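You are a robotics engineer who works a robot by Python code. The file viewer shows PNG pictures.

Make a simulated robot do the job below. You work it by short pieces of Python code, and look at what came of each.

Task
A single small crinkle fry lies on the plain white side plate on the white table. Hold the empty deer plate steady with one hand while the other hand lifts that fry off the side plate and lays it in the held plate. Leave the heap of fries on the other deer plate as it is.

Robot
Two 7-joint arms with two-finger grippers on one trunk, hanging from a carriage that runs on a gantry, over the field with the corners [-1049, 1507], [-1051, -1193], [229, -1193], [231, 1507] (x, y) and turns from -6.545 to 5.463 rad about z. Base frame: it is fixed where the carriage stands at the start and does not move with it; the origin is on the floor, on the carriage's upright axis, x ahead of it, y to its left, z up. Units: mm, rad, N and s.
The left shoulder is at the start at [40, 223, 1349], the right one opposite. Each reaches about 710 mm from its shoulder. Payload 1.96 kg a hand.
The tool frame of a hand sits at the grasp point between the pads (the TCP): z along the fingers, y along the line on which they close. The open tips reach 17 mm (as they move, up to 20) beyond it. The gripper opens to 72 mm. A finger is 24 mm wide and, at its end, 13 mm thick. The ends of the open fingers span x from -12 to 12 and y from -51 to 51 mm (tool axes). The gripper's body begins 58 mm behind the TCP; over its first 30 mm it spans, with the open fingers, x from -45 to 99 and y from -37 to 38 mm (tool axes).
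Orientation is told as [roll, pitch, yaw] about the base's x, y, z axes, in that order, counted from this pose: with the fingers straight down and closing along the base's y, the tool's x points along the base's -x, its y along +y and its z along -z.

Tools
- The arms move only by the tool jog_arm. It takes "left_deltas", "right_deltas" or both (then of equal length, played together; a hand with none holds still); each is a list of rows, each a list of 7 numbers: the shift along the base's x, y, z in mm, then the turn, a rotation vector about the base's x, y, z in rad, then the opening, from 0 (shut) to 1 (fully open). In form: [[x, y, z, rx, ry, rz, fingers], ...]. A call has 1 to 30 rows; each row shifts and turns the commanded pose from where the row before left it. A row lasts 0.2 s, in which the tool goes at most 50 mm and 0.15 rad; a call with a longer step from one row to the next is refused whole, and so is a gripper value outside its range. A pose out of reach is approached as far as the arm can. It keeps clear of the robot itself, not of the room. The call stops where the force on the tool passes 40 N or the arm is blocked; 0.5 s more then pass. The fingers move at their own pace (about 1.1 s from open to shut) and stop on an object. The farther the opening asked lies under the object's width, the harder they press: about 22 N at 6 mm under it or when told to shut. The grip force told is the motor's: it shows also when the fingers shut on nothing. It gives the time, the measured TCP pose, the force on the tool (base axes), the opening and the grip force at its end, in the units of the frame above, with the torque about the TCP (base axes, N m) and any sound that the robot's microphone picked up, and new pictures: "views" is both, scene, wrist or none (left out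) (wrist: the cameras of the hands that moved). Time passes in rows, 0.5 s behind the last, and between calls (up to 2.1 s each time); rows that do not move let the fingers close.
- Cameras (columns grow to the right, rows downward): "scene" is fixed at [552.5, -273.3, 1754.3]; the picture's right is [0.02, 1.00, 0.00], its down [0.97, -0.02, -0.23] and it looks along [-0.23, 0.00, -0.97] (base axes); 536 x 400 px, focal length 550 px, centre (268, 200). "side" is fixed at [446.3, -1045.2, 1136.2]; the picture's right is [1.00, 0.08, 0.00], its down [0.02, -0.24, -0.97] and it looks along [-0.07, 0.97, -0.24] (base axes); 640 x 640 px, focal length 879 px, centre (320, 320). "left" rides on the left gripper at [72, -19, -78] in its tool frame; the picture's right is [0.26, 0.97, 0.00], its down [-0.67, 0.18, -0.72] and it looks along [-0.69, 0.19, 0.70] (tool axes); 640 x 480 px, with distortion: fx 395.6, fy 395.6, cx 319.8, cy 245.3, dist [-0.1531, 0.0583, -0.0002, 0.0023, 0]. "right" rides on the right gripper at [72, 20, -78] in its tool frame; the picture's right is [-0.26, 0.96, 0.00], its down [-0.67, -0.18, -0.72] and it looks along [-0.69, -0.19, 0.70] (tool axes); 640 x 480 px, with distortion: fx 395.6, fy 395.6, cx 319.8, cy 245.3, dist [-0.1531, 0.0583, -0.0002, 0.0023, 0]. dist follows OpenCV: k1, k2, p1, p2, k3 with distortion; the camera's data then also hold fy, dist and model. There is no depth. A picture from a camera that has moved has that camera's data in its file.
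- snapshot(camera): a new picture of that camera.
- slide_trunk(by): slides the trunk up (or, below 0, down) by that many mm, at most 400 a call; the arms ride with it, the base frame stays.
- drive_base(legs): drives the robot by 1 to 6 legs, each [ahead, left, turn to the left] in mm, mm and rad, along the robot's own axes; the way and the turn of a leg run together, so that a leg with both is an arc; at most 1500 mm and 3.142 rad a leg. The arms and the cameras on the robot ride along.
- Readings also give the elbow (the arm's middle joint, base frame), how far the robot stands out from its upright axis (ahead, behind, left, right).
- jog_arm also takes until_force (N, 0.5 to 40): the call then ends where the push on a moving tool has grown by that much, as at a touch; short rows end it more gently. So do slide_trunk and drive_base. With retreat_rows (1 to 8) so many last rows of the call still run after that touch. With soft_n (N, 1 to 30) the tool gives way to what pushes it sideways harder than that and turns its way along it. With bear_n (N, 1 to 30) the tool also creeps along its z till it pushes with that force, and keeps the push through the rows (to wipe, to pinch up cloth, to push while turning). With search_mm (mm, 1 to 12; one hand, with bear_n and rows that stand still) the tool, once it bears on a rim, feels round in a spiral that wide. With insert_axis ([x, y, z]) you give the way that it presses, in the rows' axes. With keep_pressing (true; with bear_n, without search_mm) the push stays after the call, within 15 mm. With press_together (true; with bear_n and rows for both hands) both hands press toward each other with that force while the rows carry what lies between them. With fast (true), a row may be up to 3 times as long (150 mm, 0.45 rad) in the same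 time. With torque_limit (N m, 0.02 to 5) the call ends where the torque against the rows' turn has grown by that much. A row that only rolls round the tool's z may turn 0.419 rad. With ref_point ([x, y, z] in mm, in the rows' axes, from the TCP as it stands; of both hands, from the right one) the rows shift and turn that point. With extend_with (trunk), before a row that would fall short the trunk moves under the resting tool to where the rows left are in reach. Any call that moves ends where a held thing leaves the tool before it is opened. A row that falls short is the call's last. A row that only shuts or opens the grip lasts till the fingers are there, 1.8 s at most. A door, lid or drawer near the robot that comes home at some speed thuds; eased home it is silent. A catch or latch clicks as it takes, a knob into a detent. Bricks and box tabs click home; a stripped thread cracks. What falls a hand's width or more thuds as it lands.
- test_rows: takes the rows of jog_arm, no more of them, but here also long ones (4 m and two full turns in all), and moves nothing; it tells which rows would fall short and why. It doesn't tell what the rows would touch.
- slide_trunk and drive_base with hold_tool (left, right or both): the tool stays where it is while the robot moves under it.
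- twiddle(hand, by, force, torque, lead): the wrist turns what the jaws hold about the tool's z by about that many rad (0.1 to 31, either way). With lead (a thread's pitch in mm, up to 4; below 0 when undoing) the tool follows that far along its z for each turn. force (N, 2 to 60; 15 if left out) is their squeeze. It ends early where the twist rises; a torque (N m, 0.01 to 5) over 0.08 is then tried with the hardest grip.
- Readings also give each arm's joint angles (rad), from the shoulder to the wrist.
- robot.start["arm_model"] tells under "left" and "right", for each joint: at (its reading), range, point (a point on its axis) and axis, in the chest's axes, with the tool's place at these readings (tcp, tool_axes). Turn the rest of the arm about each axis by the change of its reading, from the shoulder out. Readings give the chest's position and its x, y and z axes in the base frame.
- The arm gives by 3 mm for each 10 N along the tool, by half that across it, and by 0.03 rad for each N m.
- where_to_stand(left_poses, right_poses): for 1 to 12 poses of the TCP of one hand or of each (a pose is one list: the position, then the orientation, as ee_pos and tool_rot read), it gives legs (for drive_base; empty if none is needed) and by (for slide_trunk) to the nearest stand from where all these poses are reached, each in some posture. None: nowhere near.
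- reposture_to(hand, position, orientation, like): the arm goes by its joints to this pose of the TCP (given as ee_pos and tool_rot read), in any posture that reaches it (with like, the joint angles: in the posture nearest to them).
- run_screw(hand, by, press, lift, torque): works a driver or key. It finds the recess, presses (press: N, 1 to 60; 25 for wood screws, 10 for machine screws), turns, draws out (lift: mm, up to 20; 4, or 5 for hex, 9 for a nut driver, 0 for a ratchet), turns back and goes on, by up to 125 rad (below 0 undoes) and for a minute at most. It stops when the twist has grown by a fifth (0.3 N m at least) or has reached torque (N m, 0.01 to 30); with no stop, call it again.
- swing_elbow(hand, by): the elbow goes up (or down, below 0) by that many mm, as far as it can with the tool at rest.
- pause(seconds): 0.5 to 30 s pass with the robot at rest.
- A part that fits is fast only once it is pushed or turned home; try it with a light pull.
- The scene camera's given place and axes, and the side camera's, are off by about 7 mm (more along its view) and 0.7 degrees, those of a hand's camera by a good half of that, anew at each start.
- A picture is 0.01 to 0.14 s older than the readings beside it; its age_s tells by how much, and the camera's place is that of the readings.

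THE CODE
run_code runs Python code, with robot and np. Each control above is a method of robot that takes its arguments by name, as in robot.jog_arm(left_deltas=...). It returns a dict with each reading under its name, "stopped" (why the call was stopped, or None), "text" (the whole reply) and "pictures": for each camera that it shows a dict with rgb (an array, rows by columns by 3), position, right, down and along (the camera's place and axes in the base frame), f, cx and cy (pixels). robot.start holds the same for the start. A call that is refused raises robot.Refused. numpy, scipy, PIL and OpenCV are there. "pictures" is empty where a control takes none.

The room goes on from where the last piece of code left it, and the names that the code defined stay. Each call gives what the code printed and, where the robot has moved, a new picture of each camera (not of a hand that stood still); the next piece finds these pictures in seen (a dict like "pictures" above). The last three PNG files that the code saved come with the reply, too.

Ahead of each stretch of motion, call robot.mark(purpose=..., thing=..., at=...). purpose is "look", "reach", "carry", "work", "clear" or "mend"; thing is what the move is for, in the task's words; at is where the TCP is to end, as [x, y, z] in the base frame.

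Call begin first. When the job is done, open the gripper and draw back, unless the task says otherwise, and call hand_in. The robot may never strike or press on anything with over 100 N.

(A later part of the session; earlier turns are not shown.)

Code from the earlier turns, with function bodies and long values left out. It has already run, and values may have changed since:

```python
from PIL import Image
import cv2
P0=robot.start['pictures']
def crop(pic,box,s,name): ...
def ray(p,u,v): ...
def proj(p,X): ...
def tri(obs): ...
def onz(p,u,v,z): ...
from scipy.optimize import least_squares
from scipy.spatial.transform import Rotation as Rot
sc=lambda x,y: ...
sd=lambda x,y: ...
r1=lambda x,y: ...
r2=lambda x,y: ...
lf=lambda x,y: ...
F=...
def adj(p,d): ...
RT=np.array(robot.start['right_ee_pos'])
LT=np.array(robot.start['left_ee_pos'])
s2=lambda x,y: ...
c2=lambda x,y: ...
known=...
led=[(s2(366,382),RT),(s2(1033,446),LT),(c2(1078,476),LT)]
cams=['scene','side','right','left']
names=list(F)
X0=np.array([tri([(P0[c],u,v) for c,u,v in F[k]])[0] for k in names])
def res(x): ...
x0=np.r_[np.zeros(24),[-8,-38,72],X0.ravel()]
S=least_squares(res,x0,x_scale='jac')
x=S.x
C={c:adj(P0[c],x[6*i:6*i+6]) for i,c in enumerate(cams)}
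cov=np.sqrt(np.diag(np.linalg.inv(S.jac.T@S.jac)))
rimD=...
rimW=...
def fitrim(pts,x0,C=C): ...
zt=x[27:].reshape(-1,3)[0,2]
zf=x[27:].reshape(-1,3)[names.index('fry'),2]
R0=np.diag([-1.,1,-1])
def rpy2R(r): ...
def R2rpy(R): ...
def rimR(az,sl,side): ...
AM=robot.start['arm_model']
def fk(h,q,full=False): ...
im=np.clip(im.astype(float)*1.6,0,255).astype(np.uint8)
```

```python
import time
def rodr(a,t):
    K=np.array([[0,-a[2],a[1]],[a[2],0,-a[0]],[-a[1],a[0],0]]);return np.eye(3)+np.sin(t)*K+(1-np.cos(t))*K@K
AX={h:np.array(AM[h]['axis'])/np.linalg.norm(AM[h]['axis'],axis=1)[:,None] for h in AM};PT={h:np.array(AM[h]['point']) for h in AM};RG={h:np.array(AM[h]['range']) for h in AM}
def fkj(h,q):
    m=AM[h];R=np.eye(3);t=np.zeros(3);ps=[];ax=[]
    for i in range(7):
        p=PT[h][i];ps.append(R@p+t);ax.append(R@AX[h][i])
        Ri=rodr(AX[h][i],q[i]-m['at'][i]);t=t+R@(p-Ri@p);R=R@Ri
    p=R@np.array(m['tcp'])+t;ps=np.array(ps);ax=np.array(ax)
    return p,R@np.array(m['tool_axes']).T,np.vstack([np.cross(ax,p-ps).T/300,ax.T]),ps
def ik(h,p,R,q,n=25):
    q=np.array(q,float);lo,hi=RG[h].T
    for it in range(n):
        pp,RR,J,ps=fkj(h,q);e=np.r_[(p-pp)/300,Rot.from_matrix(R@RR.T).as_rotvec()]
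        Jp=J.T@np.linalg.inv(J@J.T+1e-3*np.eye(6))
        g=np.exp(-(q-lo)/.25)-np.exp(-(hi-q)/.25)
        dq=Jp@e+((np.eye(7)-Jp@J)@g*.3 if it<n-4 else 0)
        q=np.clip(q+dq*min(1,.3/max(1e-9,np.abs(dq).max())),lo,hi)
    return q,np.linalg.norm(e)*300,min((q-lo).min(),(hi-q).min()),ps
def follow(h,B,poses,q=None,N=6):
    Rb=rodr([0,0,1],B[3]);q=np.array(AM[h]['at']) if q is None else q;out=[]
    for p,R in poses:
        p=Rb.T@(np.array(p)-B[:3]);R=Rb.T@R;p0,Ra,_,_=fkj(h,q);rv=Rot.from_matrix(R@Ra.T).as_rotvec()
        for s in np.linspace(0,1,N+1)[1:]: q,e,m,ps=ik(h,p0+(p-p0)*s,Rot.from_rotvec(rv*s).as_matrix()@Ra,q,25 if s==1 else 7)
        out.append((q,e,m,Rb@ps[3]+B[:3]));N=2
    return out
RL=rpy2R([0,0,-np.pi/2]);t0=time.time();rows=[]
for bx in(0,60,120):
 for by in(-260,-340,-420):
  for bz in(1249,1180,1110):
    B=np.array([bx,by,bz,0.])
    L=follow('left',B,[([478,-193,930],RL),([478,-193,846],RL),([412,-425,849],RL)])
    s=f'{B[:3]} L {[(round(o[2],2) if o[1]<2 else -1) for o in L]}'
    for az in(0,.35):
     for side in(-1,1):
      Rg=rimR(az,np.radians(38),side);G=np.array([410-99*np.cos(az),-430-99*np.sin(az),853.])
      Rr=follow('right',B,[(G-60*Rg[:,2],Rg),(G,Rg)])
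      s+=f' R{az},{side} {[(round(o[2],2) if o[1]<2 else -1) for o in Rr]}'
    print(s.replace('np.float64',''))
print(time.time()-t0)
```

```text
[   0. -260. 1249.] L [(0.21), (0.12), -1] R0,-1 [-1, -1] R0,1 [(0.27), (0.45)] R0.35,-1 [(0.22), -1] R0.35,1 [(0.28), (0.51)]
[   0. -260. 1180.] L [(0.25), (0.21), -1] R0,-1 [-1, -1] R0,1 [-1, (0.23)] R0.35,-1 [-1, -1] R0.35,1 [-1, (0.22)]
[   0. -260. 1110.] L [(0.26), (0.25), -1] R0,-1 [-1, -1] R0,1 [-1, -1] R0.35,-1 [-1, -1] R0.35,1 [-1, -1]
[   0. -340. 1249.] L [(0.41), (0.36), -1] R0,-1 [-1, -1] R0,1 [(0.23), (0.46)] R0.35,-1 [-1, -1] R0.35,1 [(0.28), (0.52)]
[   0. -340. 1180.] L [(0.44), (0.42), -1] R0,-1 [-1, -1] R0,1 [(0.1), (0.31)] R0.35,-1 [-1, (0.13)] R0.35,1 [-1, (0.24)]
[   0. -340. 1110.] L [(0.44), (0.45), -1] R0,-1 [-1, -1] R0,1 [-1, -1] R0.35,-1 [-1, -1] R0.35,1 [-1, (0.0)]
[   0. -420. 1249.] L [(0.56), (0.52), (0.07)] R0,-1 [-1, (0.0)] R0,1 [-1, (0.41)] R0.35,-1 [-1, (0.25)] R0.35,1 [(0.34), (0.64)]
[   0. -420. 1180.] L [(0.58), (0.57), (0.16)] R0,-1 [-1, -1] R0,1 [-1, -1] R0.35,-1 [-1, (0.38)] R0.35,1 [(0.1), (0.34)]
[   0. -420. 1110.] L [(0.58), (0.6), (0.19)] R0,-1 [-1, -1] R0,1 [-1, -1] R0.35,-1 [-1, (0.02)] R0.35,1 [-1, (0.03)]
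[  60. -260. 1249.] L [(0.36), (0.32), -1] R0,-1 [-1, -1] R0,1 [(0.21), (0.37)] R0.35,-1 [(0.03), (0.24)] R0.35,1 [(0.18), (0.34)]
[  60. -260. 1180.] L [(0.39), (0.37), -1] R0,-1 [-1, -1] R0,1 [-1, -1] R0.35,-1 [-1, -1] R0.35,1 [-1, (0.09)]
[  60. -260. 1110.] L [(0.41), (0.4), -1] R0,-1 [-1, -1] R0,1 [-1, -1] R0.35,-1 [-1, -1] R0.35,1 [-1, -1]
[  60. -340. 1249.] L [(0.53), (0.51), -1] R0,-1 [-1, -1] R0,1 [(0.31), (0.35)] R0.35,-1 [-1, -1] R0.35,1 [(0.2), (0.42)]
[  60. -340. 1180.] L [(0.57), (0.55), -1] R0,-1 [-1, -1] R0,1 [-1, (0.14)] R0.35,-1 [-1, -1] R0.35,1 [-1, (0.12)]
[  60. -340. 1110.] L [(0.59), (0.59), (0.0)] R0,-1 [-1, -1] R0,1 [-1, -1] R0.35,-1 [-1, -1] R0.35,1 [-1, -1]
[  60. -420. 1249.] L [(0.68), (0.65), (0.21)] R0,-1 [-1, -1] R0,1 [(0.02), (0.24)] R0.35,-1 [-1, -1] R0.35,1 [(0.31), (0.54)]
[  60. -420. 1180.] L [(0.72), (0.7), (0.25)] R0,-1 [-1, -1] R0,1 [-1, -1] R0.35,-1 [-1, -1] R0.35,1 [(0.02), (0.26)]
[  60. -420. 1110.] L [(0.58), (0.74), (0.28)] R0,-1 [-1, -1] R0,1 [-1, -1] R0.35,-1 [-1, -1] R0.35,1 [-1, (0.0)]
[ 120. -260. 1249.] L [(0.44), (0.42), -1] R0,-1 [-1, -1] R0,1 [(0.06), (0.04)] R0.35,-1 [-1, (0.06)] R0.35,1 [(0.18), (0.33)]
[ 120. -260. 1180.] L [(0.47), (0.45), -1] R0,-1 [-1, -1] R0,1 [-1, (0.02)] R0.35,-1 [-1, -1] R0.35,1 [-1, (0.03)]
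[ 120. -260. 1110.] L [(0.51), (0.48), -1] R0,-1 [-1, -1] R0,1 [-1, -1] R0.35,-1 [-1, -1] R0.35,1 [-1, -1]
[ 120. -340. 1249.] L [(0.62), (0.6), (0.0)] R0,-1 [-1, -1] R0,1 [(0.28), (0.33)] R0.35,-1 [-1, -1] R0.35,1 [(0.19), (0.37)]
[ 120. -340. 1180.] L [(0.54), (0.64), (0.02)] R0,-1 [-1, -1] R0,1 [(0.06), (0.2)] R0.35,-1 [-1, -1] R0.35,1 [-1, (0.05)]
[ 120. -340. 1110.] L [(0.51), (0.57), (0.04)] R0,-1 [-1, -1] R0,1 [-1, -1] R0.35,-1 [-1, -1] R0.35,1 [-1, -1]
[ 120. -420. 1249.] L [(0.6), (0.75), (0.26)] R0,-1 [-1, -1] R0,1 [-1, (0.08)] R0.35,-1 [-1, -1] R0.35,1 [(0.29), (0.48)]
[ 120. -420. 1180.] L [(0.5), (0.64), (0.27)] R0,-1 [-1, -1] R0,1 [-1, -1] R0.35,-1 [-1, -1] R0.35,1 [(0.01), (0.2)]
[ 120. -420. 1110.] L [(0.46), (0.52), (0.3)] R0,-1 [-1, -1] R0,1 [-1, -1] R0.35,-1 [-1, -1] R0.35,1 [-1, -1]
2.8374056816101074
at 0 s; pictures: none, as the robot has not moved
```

```python
rows=[];t0=time.time()
for hd in(0,-.2,-.4,-.6):
 for bx in(0,60,120,170):
  for by in(-240,-300,-360,-420,-480):
   for bz in(1349,1300,1249):
    B=np.array([bx,by,bz,hd])
    L=follow('left',B,[([478,-193,930],RL),([478,-193,846],RL),([412,-425,849],RL)])
    mL=min(o[2] if o[1]<2 else -1 for o in L)
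    if mL<.15: continue
    for az in(0,.2,.4):
     for side in(-1,1):
      Rg=rimR(az,np.radians(38),side);G=np.array([410-99*np.cos(az),-430-99*np.sin(az),853.])
      Rr=follow('right',B,[(G-60*Rg[:,2],Rg),(G,Rg)])
      mR=min(o[2] if o[1]<2 else -1 for o in Rr)
      rows.append((min(mL,mR),mL,mR,B,az,side,L[-1][0],Rr[-1][0],Rr[-1][3]))
rows.sort(key=lambda r:-r[0])
for r in rows[:14]+[r for r in rows if r[3][3]==0][:6]+[r for r in rows if r[5]==-1][:3]: print(np.round(r[:3],2),r[3],r[4],r[5],r[6].round(2),r[7].round(2),r[8].round(0))
print(time.time()-t0)
```

```text
[0.58 0.6  0.58] [   0.  -360.  1249.    -0.6] 0.4 1 [ 1.68  0.27  0.58  1.58  0.61 -0.1  -1.24] [ 1.11  0.18  0.95  1.61 -0.19  0.59 -0.18] [  80. -714. 1118.]
[0.58 0.58 0.6 ] [  60.  -360.  1349.    -0.6] 0.4 1 [ 1.31  0.18  0.66  1.36  0.6   0.08 -1.27] [ 0.75  0.2   0.91  1.31 -0.46  0.41 -0.45] [  86. -683. 1147.]
[0.54 0.55 0.54] [   0.  -420.  1300.    -0.4] 0.4 1 [ 1.5   0.15  0.57  1.35  0.57 -0.12 -1.44] [ 0.87  0.14  0.95  1.44 -0.39  0.7  -0.28] [ 119. -727. 1120.]
[0.54 0.58 0.54] [  60.  -360.  1349.    -0.6] 0.2 1 [ 1.31  0.18  0.66  1.36  0.6   0.08 -1.27] [ 0.61  0.14  0.97  1.29 -0.59  0.6  -0.51] [  73. -655. 1126.]
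[0.54 0.59 0.54] [   0.  -420.  1249.    -0.4] 0.4 1 [ 1.68  0.19  0.59  1.54  0.61 -0.13 -1.38] [ 1.04  0.18  0.94  1.68 -0.32  0.84 -0.19] [ 140. -747. 1102.]
[0.53 0.63 0.53] [   0.  -360.  1300.    -0.6] 0.4 1 [ 1.51  0.23  0.58  1.39  0.56 -0.09 -1.29] [ 0.94  0.13  0.96  1.37 -0.26  0.47 -0.27] [  67. -690. 1133.]
[0.53 0.53 0.58] [  60.  -420.  1349.    -0.4] 0.4 1 [ 1.32  0.13  0.65  1.35  0.59  0.07 -1.43] [ 0.61  0.18  0.97  1.33 -0.62  0.59 -0.54] [ 125. -716. 1126.]
[0.53 0.58 0.53] [  60.  -420.  1300.    -0.4] 0.4 1 [ 1.49  0.18  0.66  1.57  0.65  0.09 -1.35] [ 0.69  0.27  0.99  1.6  -0.63  0.73 -0.63] [ 133. -743. 1092.]
[0.5  0.5  0.55] [   0.  -300.  1249.    -0.6] 0.2 1 [ 1.61  0.1   0.65  1.33  0.67 -0.23 -1.22] [ 1.13  0.23  0.89  1.67 -0.28  0.75 -0.1 ] [  72. -667. 1123.]
[0.5 0.5 0.6] [   0.  -300.  1249.    -0.6] 0.4 1 [ 1.61  0.1   0.65  1.33  0.67 -0.23 -1.22] [ 1.23  0.27  0.82  1.62 -0.26  0.47 -0.11] [  73. -681. 1146.]
[0.5  0.5  0.55] [  60.  -420.  1300.    -0.6] 0.4 1 [ 1.52  0.39  0.58  1.76  0.57  0.21 -1.26] [ 0.75  0.15  0.99  1.52 -0.43  0.64 -0.56] [  96. -732. 1098.]
[0.5 0.6 0.5] [   0.  -360.  1249.    -0.6] 0.2 1 [ 1.68  0.27  0.58  1.58  0.61 -0.1  -1.24] [ 1.01  0.11  0.98  1.62 -0.27  0.86 -0.17] [  80. -691. 1097.]
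[0.48 0.55 0.48] [ 120.  -420.  1349.    -0.4] 0.4 1 [ 1.26  0.14  0.74  1.52  0.68  0.27 -1.35] [ 0.35  0.32  1.15  1.45 -0.74  0.49 -0.9 ] [ 118. -724. 1105.]
[0.48 0.65 0.48] [  60.  -420.  1349.    -0.6] 0.4 1 [ 1.34  0.34  0.59  1.56  0.51  0.2  -1.33] [ 0.62  0.08  1.    1.24 -0.44  0.48 -0.55] [  83. -703. 1127.]
[0.41 0.42 0.41] [ 170 -480 1300    0] 0.4 1 [ 1.34  0.02  0.84  1.7   0.86  0.31 -1.49] [-0.41  0.24  1.82  1.66 -0.96  0.24 -1.58] [ 112. -738. 1060.]
[0.4  0.41 0.4 ] [ 170 -480 1349    0] 0.4 1 [ 1.17  0.01  0.83  1.48  0.8   0.34 -1.66] [-0.33  0.18  1.78  1.38 -0.93  0.18 -1.36] [ 132. -723. 1100.]
[0.4  0.4  0.41] [ 120 -480 1300    0] 0.4 1 [ 1.39  0.    0.81  1.53  0.81  0.16 -1.6 ] [-0.25  0.25  1.8   1.66 -0.93  0.39 -1.5 ] [ 101. -741. 1047.]
[0.4  0.42 0.4 ] [ 120 -480 1249    0] 0.4 1 [ 1.57  0.01  0.83  1.72  0.83  0.1  -1.47] [-0.35  0.25  1.86  1.9  -0.98  0.44 -1.75] [  78. -740. 1003.]
[0.38 0.41 0.38] [ 170 -480 1249    0] 0.4 1 [ 1.53  0.01  0.86  1.89  0.89  0.25 -1.34] [-0.51  0.25  1.84  1.9  -1.01  0.29 -1.81] [  90. -741. 1019.]
[0.38 0.38 0.41] [  60 -480 1249    0] 0.4 1 [ 1.58 -0.02  0.78  1.47  0.78 -0.08 -1.62] [-0.11  0.27  1.84  1.85 -0.93  0.63 -1.59] [  78. -745.  991.]
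[0.3  0.36 0.3 ] [   0.  -420.  1249.    -0.2] 0.2 -1 [ 1.58 -0.04  0.69  1.25  0.72 -0.25 -1.54] [ 1.3  -0.1   0.72  1.75  0.34  1.28 -2.11] [ 241. -651. 1159.]
[0.29 0.29 0.3 ] [   0.  -240.  1249.    -0.6] 0 -1 [ 1.52 -0.11  0.64  0.97  0.72 -0.42 -1.24] [ 1.44 -0.05  0.48  1.69 -0.21  0.96 -2.5 ] [ 132. -569. 1191.]
[0.29 0.43 0.29] [   0.  -360.  1249.    -0.4] 0 -1 [ 1.6   0.03  0.68  1.31  0.7  -0.23 -1.37] [ 1.23 -0.11  0.8   1.68  0.35  1.26 -2.2 ] [ 186. -627. 1146.]
22.851892709732056
at 0 s; pictures: none, as the robot has not moved
```

```python
from scipy.ndimage import map_coordinates
def darkrim(p,q,w=4,angs=np.arange(0,360,4)):
    g=p['rgb'].astype(float).mean(2);out=[]
    for a in np.radians(angs):
        f=lambda a:proj(p,[q[0]+q[3]*np.cos(a),q[1]+q[3]*np.sin(a),q[2]])[0]
        u=f(a);t=f(a+.01)-u;n=np.array([t[1],-t[0]])/np.linalg.norm(t)
        if not(6<u[0]<g.shape[1]-6 and 6<u[1]<g.shape[0]-6): continue
        s=np.linspace(-w,w,20*w+1);pts=u+s[:,None]*n
        v=map_coordinates(g,[pts[:,1]-.5,pts[:,0]-.5],order=3);i=v.argmin()
        if 5<i<len(s)-6 and min(v[:i].max(),v[i:].max())-v[i]>14: out.append(pts[i])
    return np.array(out)
qD=np.array([410.3,-429.6,854.8,100.5])
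E={c:darkrim(C[c],qD) for c in('scene','side','right')}
th=np.radians(np.arange(0,360,.1))
def circ(q): return np.stack([q[0]+q[3]*np.cos(th),q[1]+q[3]*np.sin(th),q[2]+0*th],1)
from scipy.spatial import cKDTree
def rimres(p,q,e):
    c=proj(p,circ(q));i=cKDTree(c).query(e)[1];t=c[(i+1)%len(c)]-c[i];t/=np.linalg.norm(t,axis=1)[:,None];d=e-c[i];return d[:,0]*t[:,1]-d[:,1]*t[:,0]
s=least_squares(lambda q:np.concatenate([rimres(C[c],q,E[c]) for c in E]),qD,loss='soft_l1',f_scale=.4,diff_step=1e-4);qD=s.x
print(qD,np.std(s.fun),{c:len(E[c]) for c in E})
more=[[sc(490,239),sd(497,450),r1(890,327)],[sc(397,474),sd(965,545),r1(843,744)],[sc(541,293),sd(627,359),r1(1060,467)],
[sc(503,206),sd(441,402),r1(897,286)],[sc(426,484),sd(990,484),r1(915,780)],[sc(523,323),sd(674,404),r1(1027,494)],[sc(533,350),sd(728,375),r1(1070,556)],
[sc(513,372),sd(767,416),r1(1029,577)],[sc(517,401),sd(826,385),r1(1061,647)],[sc(493,417),sd(856,430),r1(1010,657)],[sc(486,449),sd(918,408),r1(1024,728)],[sc(457,455),sd(930,462),r1(962,723)]]
for o in more:
    X,e=tri([(C[c],u,v) for c,u,v in o]);print(round(np.linalg.norm(X[:2]-qD[:2]),1),X[2],e)
im=cv2.resize(np.clip(P0['side']['rgb'][420:580,195:495]*2.2,0,255).astype(np.uint8),None,fx=5,fy=5,interpolation=cv2.INTER_CUBIC)
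for r_,z_,col in[(qD[3],qD[2],(255,0,0)),(90,841,(0,255,0)),(80,833,(0,0,255)),(70,827,(255,255,0))]:
    for u,v in proj(C['side'],circ([qD[0],qD[1],z_,r_])[::20]): cv2.circle(im,(int((u-195)*5),int((v-420)*5)),1,col,-1)
Image.fromarray(im).save('a.png')
```

```text
[ 411.037 -429.109  854.418  101.009] 0.6072920667097217 {'scene': 74, 'side': 78, 'right': 50}
77.1 836.8 [0.2, 0.1, 0.2]
76.8 836.6 [0.2, 0.2, 0.1]
94.0 849.7 [0.5, 0.4, 0.2]
87.8 844.5 [0.4, 0.6, 0.8]
87.6 844.3 [0.2, 0.2, 0.3]
86.2 842.8 [0.0, 0.0, 0.0]
92.7 847.9 [0.3, 0.3, 0.1]
86.3 842.5 [0.3, 0.1, 0.3]
93.5 849.0 [0.3, 0.2, 0.1]
87.2 843.3 [0.3, 0.3, 0.5]
93.8 849.4 [0.6, 0.3, 0.4]
86.1 843.0 [0.3, 0.0, 0.3]
at 0 s; pictures: a.png
```

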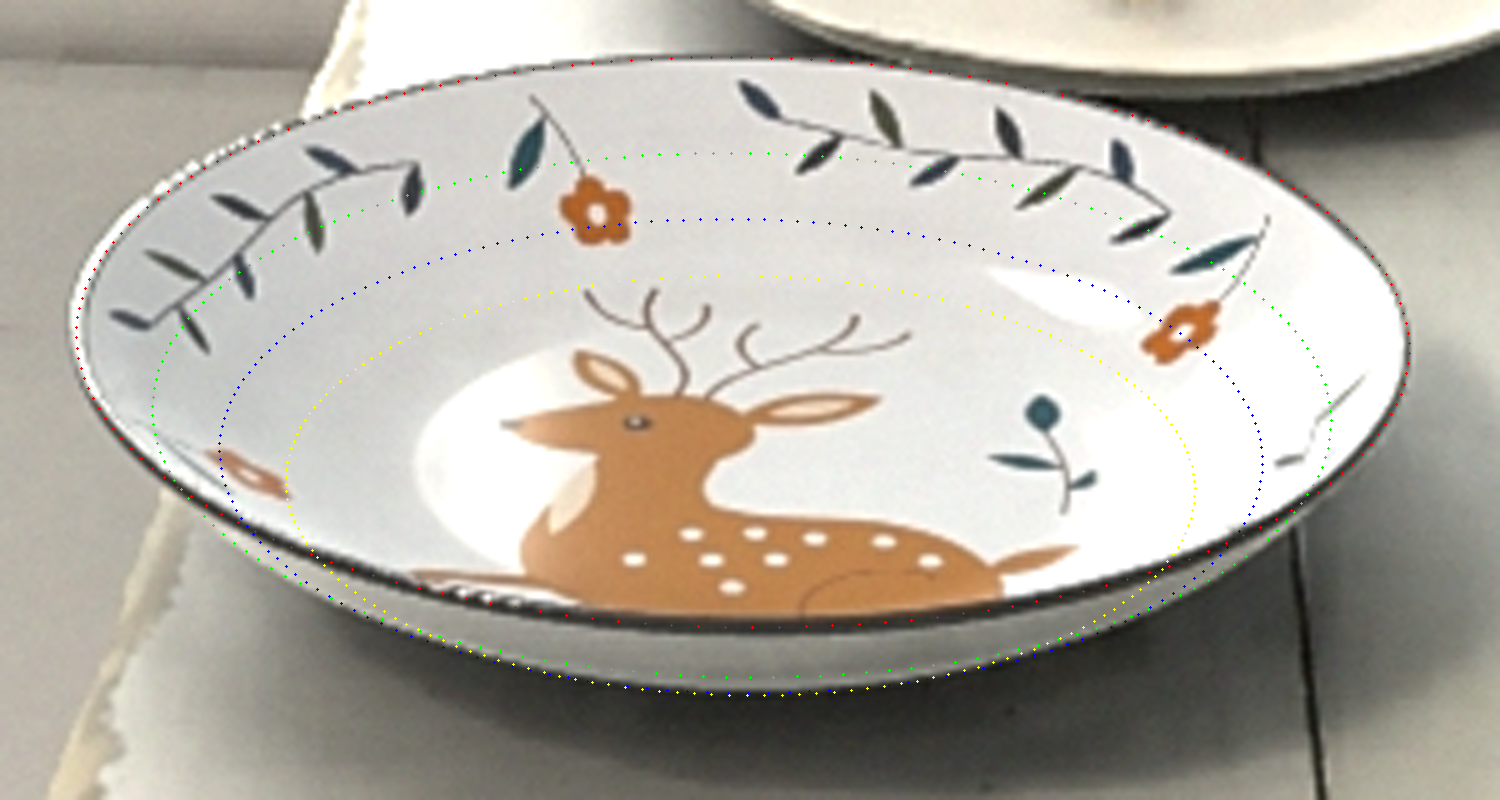

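```python
az=.25;sl=np.radians(42);Rg=rimR(az,sl,1)
G=np.array([qD[0]-99.3*np.cos(az),qD[1]-99.3*np.sin(az),852.3])
B=np.array([65,-385,1349,-.5])
print([(o[0].round(2),round(o[1],1),round(o[2],2)) for o in follow('right',B,[(G-60*Rg[:,2],Rg),(G,Rg)])])
print([(o[0].round(2),round(o[1],1),round(o[2],2)) for o in follow('left',B,[([478,-193,930],RL),([478,-193,846],RL),([412,-425,849],RL)])])
t=B[3];V=np.array([[np.sin(t),-(1-np.cos(t))],[1-np.cos(t),np.sin(t)]])/t
leg=np.linalg.solve(V,B[:2]);print(leg,G)
robot.mark(purpose='reach',thing='empty deer plate',at=G.round(1).tolist())
r=robot.drive_base(legs=[[float(leg[0]),float(leg[1]),float(t)]]);print(r['text'])
```

```text
[(array([ 0.82,  0.17,  0.66,  1.67, -0.82,  0.93, -0.46]), np.float64(0.0), np.float64(0.57)), (array([ 0.66,  0.14,  0.92,  1.36, -0.55,  0.73, -0.41]), np.float64(0.0), np.float64(0.54))]
[(array([ 1.83,  0.72,  0.04,  1.84,  0.21,  0.07, -1.75]), np.float64(0.0), np.float64(0.67)), (array([ 1.43,  0.65,  0.2 ,  1.51,  0.11,  0.05, -1.73]), np.float64(0.0), np.float64(1.01)), (array([ 1.31,  0.14,  0.67,  1.36,  0.61,  0.09, -1.34]), np.float64(0.0), np.float64(0.54))]
[ 159.89  -360.696] [ 314.824 -453.676  852.3  ]
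time: 2.6
left_ee_pos: [335.0, -540.4, 1051.7]
left_tool_rot: [-0.001, -0.001, -0.503]
left_contact_force: [0.1, 0.1, -0.4]
left_moment: [0.02, 0.02, 0.0]
left_opening: 72.2
left_grip_force: 0.1
left_joint angles: [1.918, -0.166, 0.922, 1.731, 0.826, -0.236, 0.302]
left_elbow: [389.0, -380.3, 1419.3]
right_ee_pos: [110.1, -748.0, 1067.3]
right_tool_rot: [0.002, 0.0, -0.505]
right_contact_force: [0.1, -0.1, -0.6]
right_moment: [-0.03, -0.02, 0.03]
right_opening: 72.2
right_grip_force: 0.0
right_joint angles: [2.396, 0.258, -0.309, 2.505, -0.028, 0.143, -0.403]
right_elbow: [123.8, -751.8, 1516.9]
trunk travel left (down, up): [-672.0, 168.0]
robot x, y, heading: [67.5, -380.7, -0.503]
stands out: [357.0, 94.0, 281.0, 359.0]
chest position: [66.1, -382.2, 1347.8]
chest axes: [[0.8759, -0.4825, 0.0001], [0.4825, 0.8759, 0.0001], [-0.0001, 0.0, 1.0]]
at 3 s; pictures: scene, right, left, side
```

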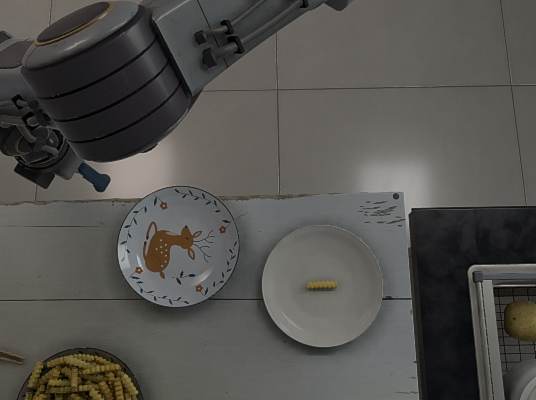

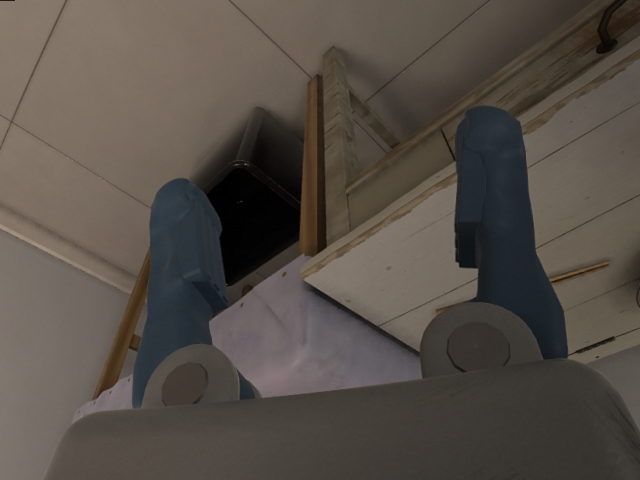

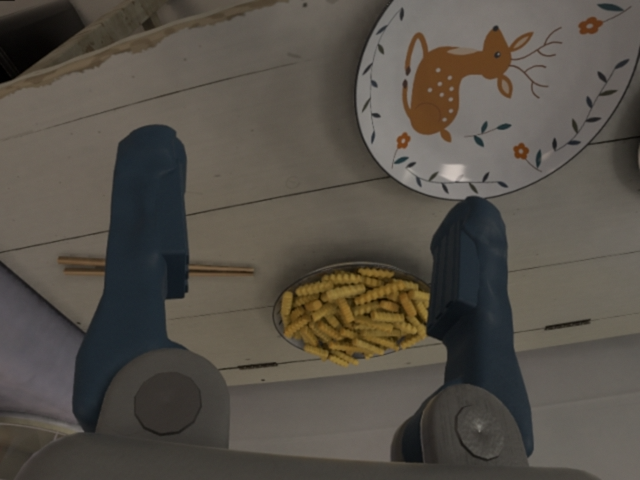

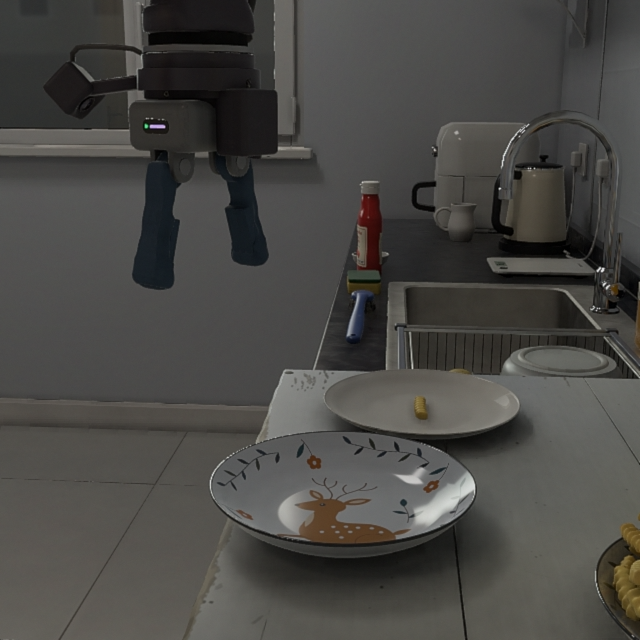

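```python
P1=dict(seen);r1_=r
def pose(r,h): return np.array(r[h+'_ee_pos'],float),rpy2R(r[h+'_tool_rot'])
def ease(n):
    t=np.linspace(0,1,n+1);return .75*(3*t*t-2*t**3)+.25*t
def bez(P,s):
    P=[np.array(p,float) for p in P]
    while len(P)>1: P=[a*(1-s)+b*s for a,b in zip(P,P[1:])]
    return P[0]
def path(P,Ra,Rb,g0,g1,n):
    s=ease(n);X=np.array([bez(P,k) for k in s]);rv=Rot.from_matrix(Rb@Ra.T).as_rotvec()
    return [[*map(float,X[i+1]-X[i]),*map(float,rv*(s[i+1]-s[i])),float(g0+(g1-g0)*(i+1)/n)] for i in range(n)]
pr,Rr=pose(r,'right');pl,Rl=pose(r,'left')
preR=G-48*Rg[:,2];RL=rpy2R([0,0,-np.pi/2+.02]);preL=np.array([478.5,-193,900])
n=18
rowsR=path([pr,preR-100*Rg[:,2],preR],Rr,Rg,.4,.4,n)
rowsL=path([pl,preL+[-15,-35,120],preL],Rl,RL,.45,.45,n)
print(np.linalg.norm(np.array(rowsR)[:,:3],axis=1).max(),np.linalg.norm(np.array(rowsR)[:,3:6],axis=1).max(),np.linalg.norm(np.array(rowsL)[:,:3],axis=1).max())
print(robot.test_rows(left_deltas=rowsL,right_deltas=rowsR)['text'])
```

```text
33.25091439560546 0.08761421044777919 36.09403538668016
right hand would fall short: row 3 (row 3: joint 4, 5 at its end (1 is at the shoulder); short by 17.0 mm and 0.035 rad; another posture of the arm reaches the last pose; with extend_with the robot looks for a place from which the rows are in reach)
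at 3 s; pictures: scene, side
```

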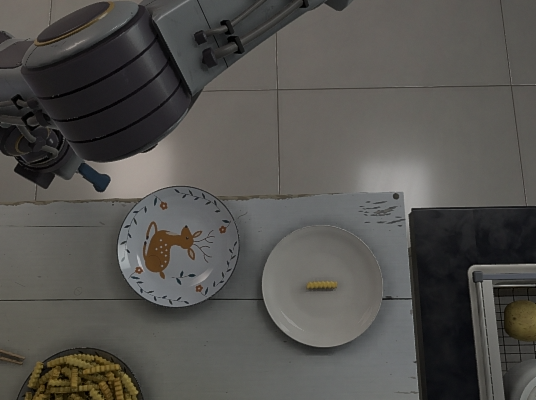

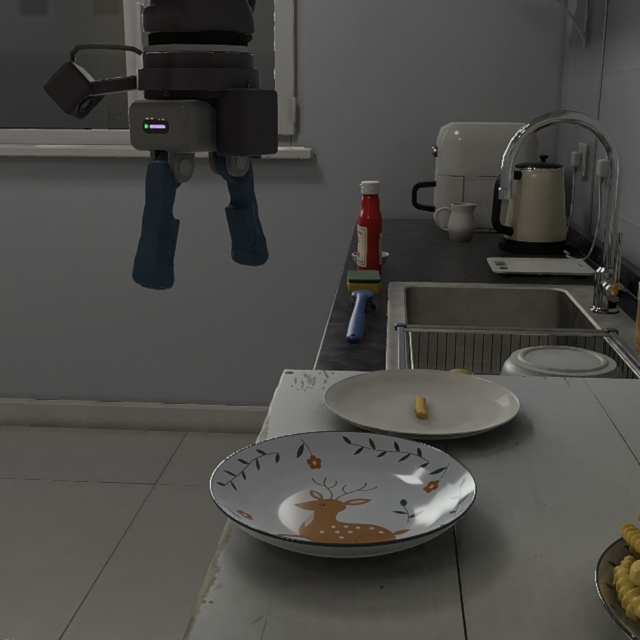

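```python
for c1 in([70,40,-100],[90,30,-110],[50,40,-130]):
    rowsR=path([pr,pr+c1,preR-55*Rg[:,2]+[0,-50,0],preR],Rr,Rg,.4,.4,n)
    t=robot.test_rows(left_deltas=rowsL,right_deltas=rowsR)
    print(c1,np.linalg.norm(np.array(rowsR)[:,:3],axis=1).sum(),np.linalg.norm(preR-pr),t['text'])
```

```text
[70, 40, -100] 386.42464235029803 379.3551432553728 every row is in reach
[90, 30, -110] 390.9339825373578 379.3551432553728 every row is in reach
[50, 40, -130] 391.237500497457 379.3551432553728 every row is in reach
at 3 s; pictures: scene, side
```

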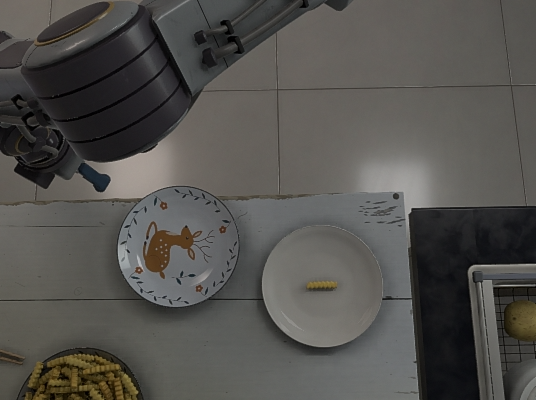

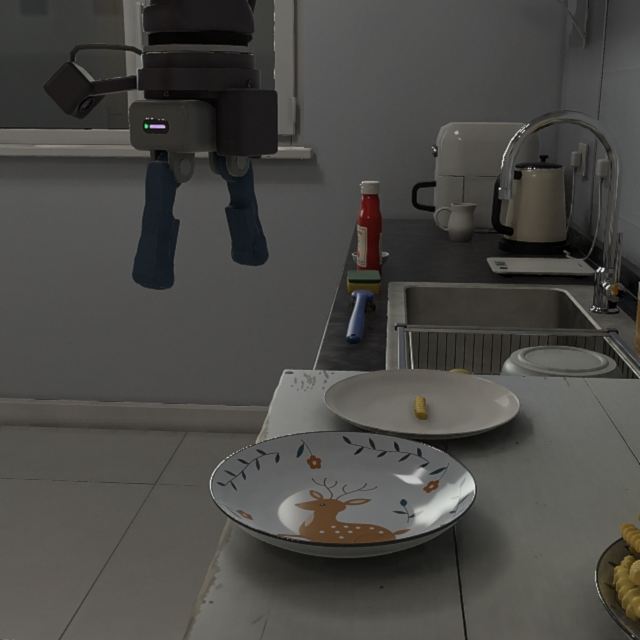

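```python
rowsR=path([pr,pr+[70,40,-100],preR-55*Rg[:,2]+[0,-50,0],preR],Rr,Rg,.38,.38,n)
robot.mark(purpose='reach',thing='empty deer plate',at=G.round(1).tolist())
r=robot.jog_arm(left_deltas=rowsL,right_deltas=rowsR);print(r['text']);print(preR,R2rpy(Rg),preL)
```

```text
time: 7.1
left_ee_pos: [477.3, -193.3, 898.6]
left_tool_rot: [0.003, 0.003, -1.552]
left_contact_force: [0.6, 0.3, 0.9]
left_moment: [0.04, 0.0, 0.01]
left_opening: 31.8
left_grip_force: 0.1
left_joint angles: [1.709, 0.672, 0.058, 1.756, 0.145, 0.079, -1.7]
left_elbow: [465.6, -165.1, 1343.5]
right_ee_pos: [280.1, -462.8, 885.0]
right_tool_rot: [0.835, -0.001, -1.319]
right_contact_force: [0.3, 1.0, -0.2]
right_moment: [-0.01, -0.02, 0.01]
right_opening: 27.5
right_grip_force: 0.0
right_joint angles: [1.025, -0.051, 0.412, 1.656, -0.682, 1.056, 0.003]
right_elbow: [186.2, -677.2, 1187.3]
left joints allow a turn about the tool's z of: [2.443, -5.236]
right joints allow a turn about the tool's z of: [4.887, -3.84]
trunk travel left (down, up): [-672.0, 168.0]
robot x, y, heading: [67.5, -381.2, -0.504]
stands out: [327.0, 94.0, 450.0, 278.0]
chest position: [64.1, -383.5, 1344.4]
chest axes: [[0.8758, -0.4827, 0.0], [0.4827, 0.8758, 0.0], [0.0, 0.0, 1.0]]
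[ 280.262 -462.501  884.418] [ 0.838  0.    -1.321] [ 478.5 -193.   900. ]
at 7 s; pictures: scene, right, left, side
```

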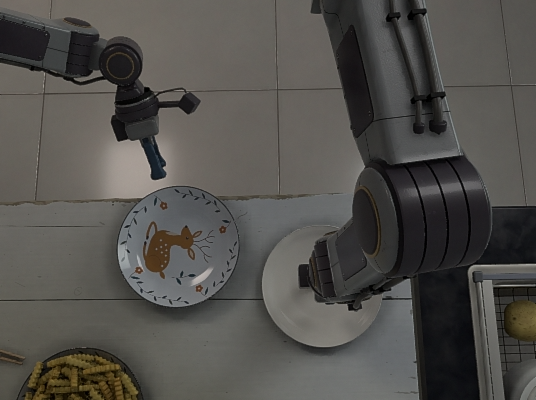

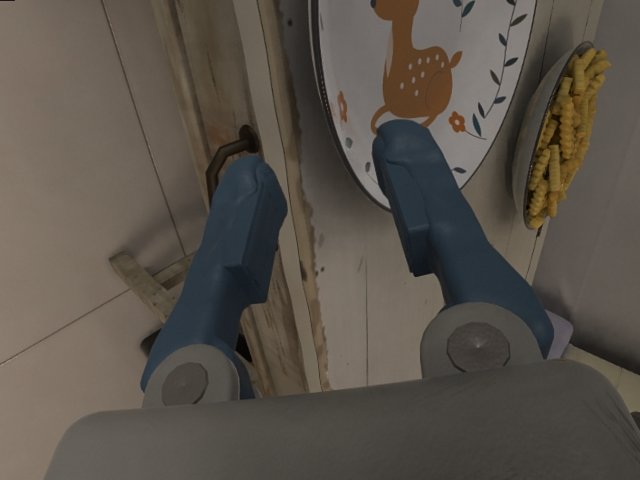

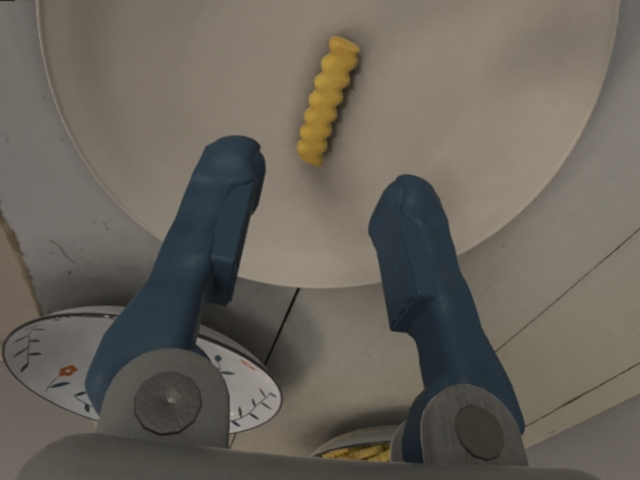

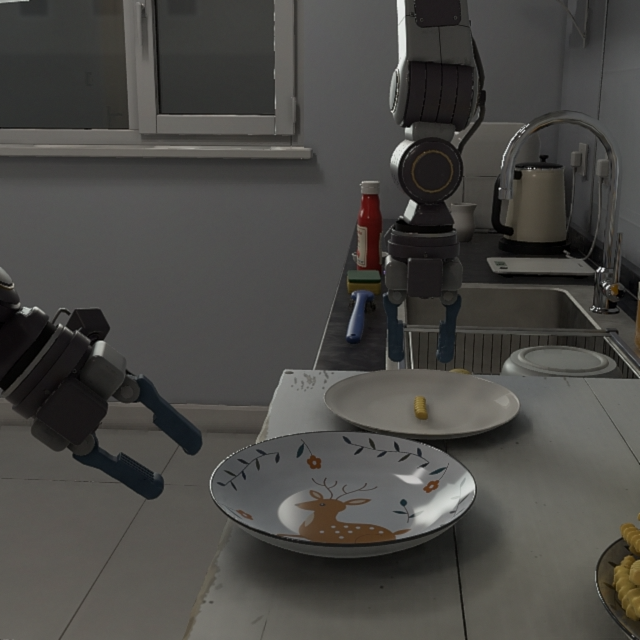

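```python
P2=dict(seen);r2_=r
pr,Rr=pose(r,'right');pl,Rl=pose(r,'left')
def over(rgb,cam,box,s,pts,name,gain=1.8):
    im=cv2.resize(np.clip(rgb[box[1]:box[3],box[0]:box[2]]*gain,0,255).astype(np.uint8),None,fx=s,fy=s,interpolation=cv2.INTER_CUBIC)
    for X,col in pts:
        for u,v in proj(cam,X): cv2.circle(im,(int((u-box[0])*s),int((v-box[1])*s)),2,col,-1)
    Image.fromarray(im).save(name)
def tp(p,R,L): return np.array(L,float)@R.T+p
over(seen['side']['rgb'],C['side'],(60,350,320,580),5,[(tp(pr,Rr,[[0,y,z] for y in(-13.7,13.7) for z in(-10,0,10,20)]),(255,0,0)),(tp(pr,Rr,[[0,0,z] for z in range(0,70,4)]),(0,255,0)),(G,(0,0,255)),(tp(G,Rg,[[x_,-27,z] for x_ in(-12,12) for z in(0,10,20)]),(255,255,0))],'a.png')
over(seen['side']['rgb'],C['side'],(360,290,490,440),8,[(tp(pl,Rl,[[0,y,z] for y in(-15.9,15.9) for z in(-10,0,10,20)]),(255,0,0)),(tp(pl,Rl,[[0,0,z] for z in range(0,70,4)]),(0,255,0))],'b.png')
over(seen['left']['rgb'],seen['left'],(240,10,420,200),6,[([[478.5,-193,830]],(255,0,0))],'c.png',1.4)
```

```text
at 7 s; pictures: a.png, b.png, c.png
```

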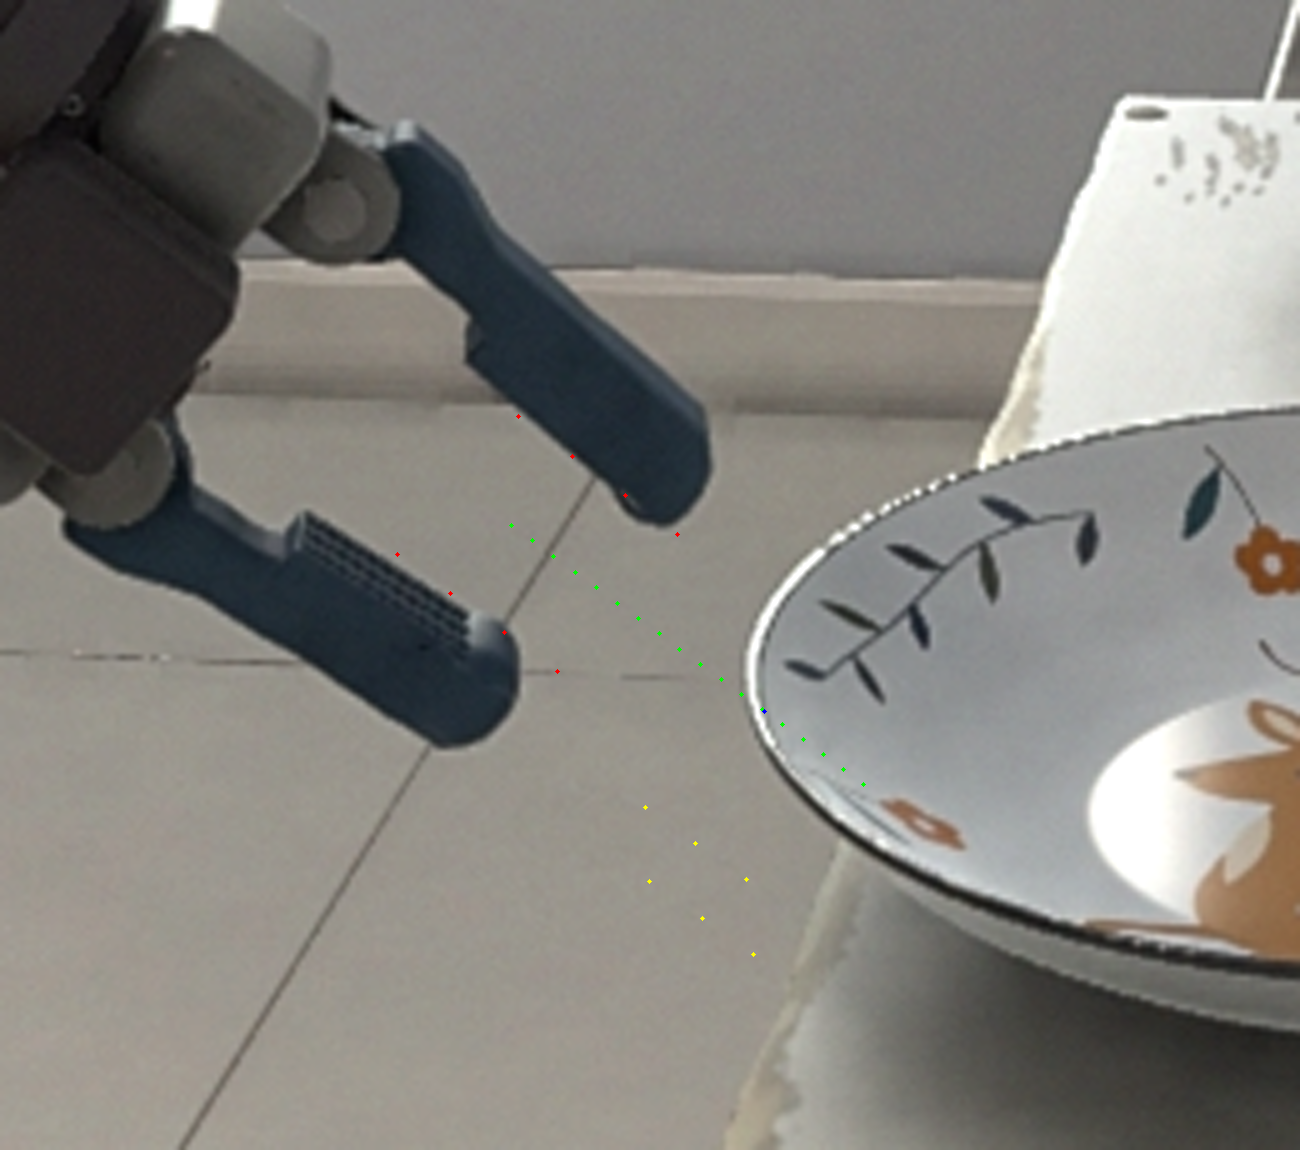

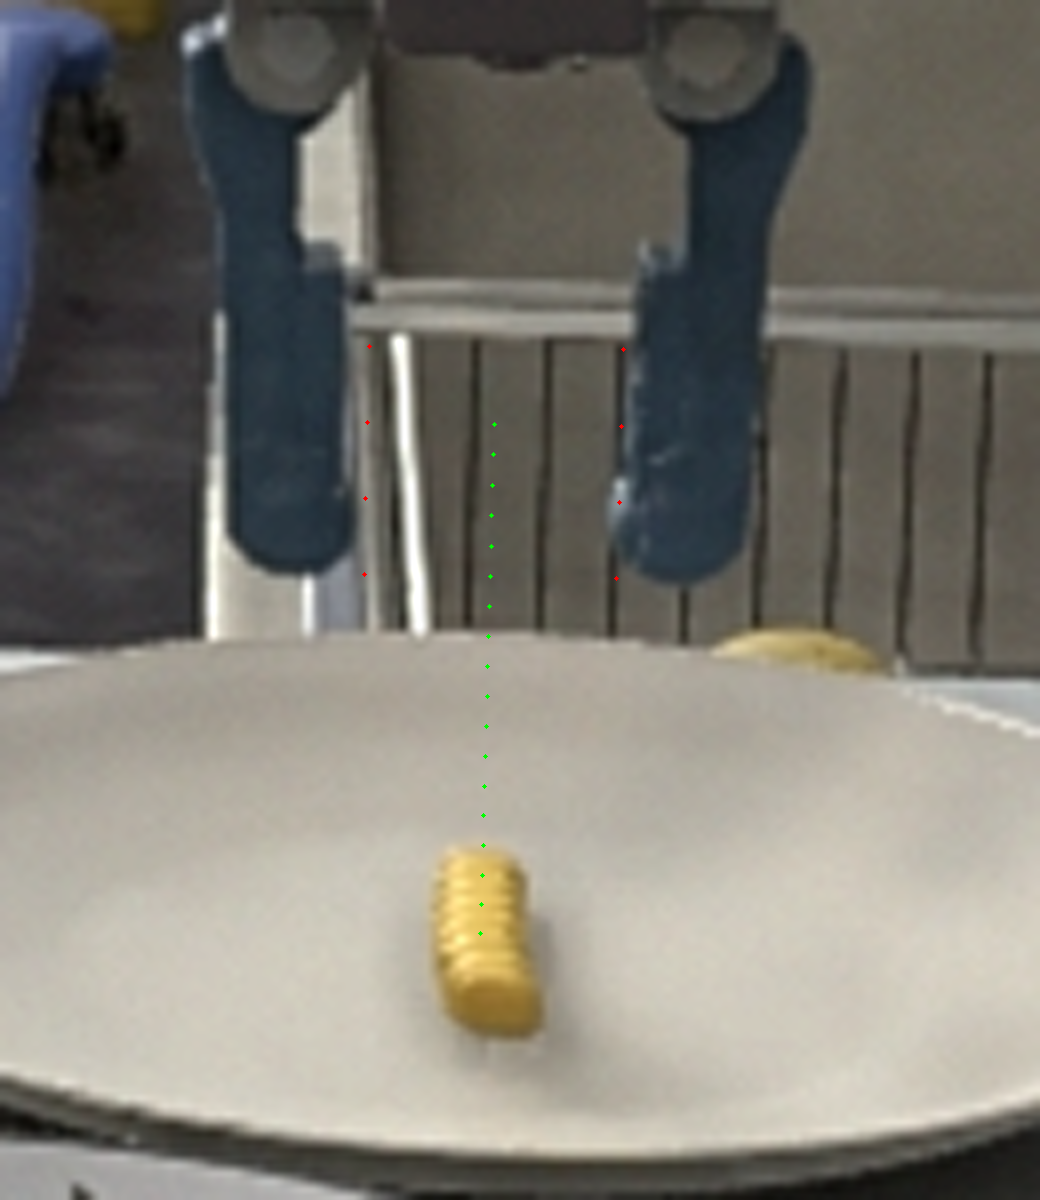

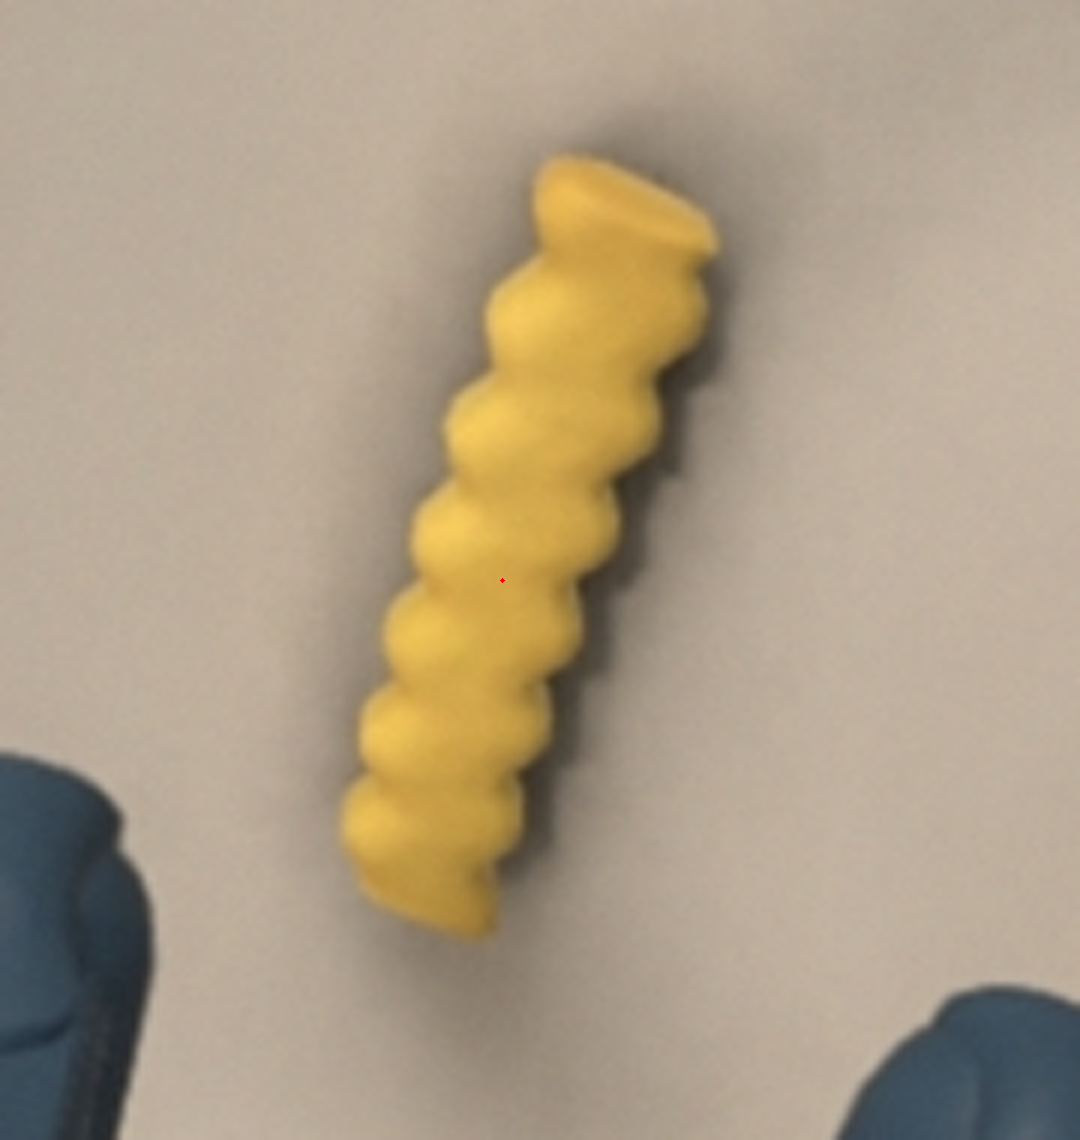

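```python
l3=lambda x,y:(240+x/6,10+y/6)
for nm,a,b in[('far end',(625,190),(485,858)),('near end',(428,905),(495,985))]:
    print(nm,tri([(P2['left'],*l3(*a)),(C['side'],360+b[0]/8,290+b[1]/8)]))
Ls=np.array([onz(P2['left'],*l3(*a),830) for a in[(535,190),(486,318),(444,430),(412,537),(384,633),(359,733),(341,822)]])
Rs=np.array([onz(P2['left'],*l3(*a),830) for a in[(720,243),(707,305),(661,415),(620,520),(583,627),(551,717),(523,815),(497,915)]])
print(Ls.round(1),Rs.round(1))
o,d=ray(C['side'],360+500/8,290+1039/8)
for y in(-216,-218,-220):print(o+d*(y-o[1])/d[1])
print(tri([(P2['right'],343,107),(C['scene'],*sc(254,143)[1:]),(C['side'],*sd(220,659)[1:])]))
print(tri([(P2['right'],457,122),(C['scene'],*sc(156,401)[1:]),(P1['left'],403.5,141)]))
over(P2['right']['rgb'],P2['right'],(230,0,560,240),4,[(circ(qD)[::20],(255,0,0)),(tp(pr,Rr,[[0,0,z] for z in range(0,70,4)]),(0,255,0)),(G,(0,0,255))],'a.png',1.5)
```

```text
far end (array([ 478.4, -165.8,  831.3]), [0.4, 0.4])
near end (array([ 479.3, -217.6,  832.9]), [0.9, 0.9])
[[ 472.9 -167.7  830. ]
 [ 472.3 -176.1  830. ]
 [ 471.8 -183.9  830. ]
 [ 471.8 -191.7  830. ]
 [ 471.9 -199.   830. ]
 [ 472.2 -206.9  830. ]
 [ 472.7 -214.3  830. ]] [[ 484.8 -167.5  830. ]
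 [ 485.3 -171.4  830. ]
 [ 484.9 -179.   830. ]
 [ 484.7 -186.6  830. ]
 [ 484.8 -194.8  830. ]
 [ 484.8 -202.   830. ]
 [ 485.2 -210.1  830. ]
 [ 485.9 -218.9  830. ]]
[ 479.347 -216.     824.991]
[ 479.26  -218.     825.745]
[ 479.173 -220.     826.499]
(array([ 340.4, -456. ,  838.2]), [4.0, 2.5, 2.3])
(array([ 449.2, -493.8,  838.2]), [4.5, 2.5, 2.3])
at 7 s; pictures: a.png
```

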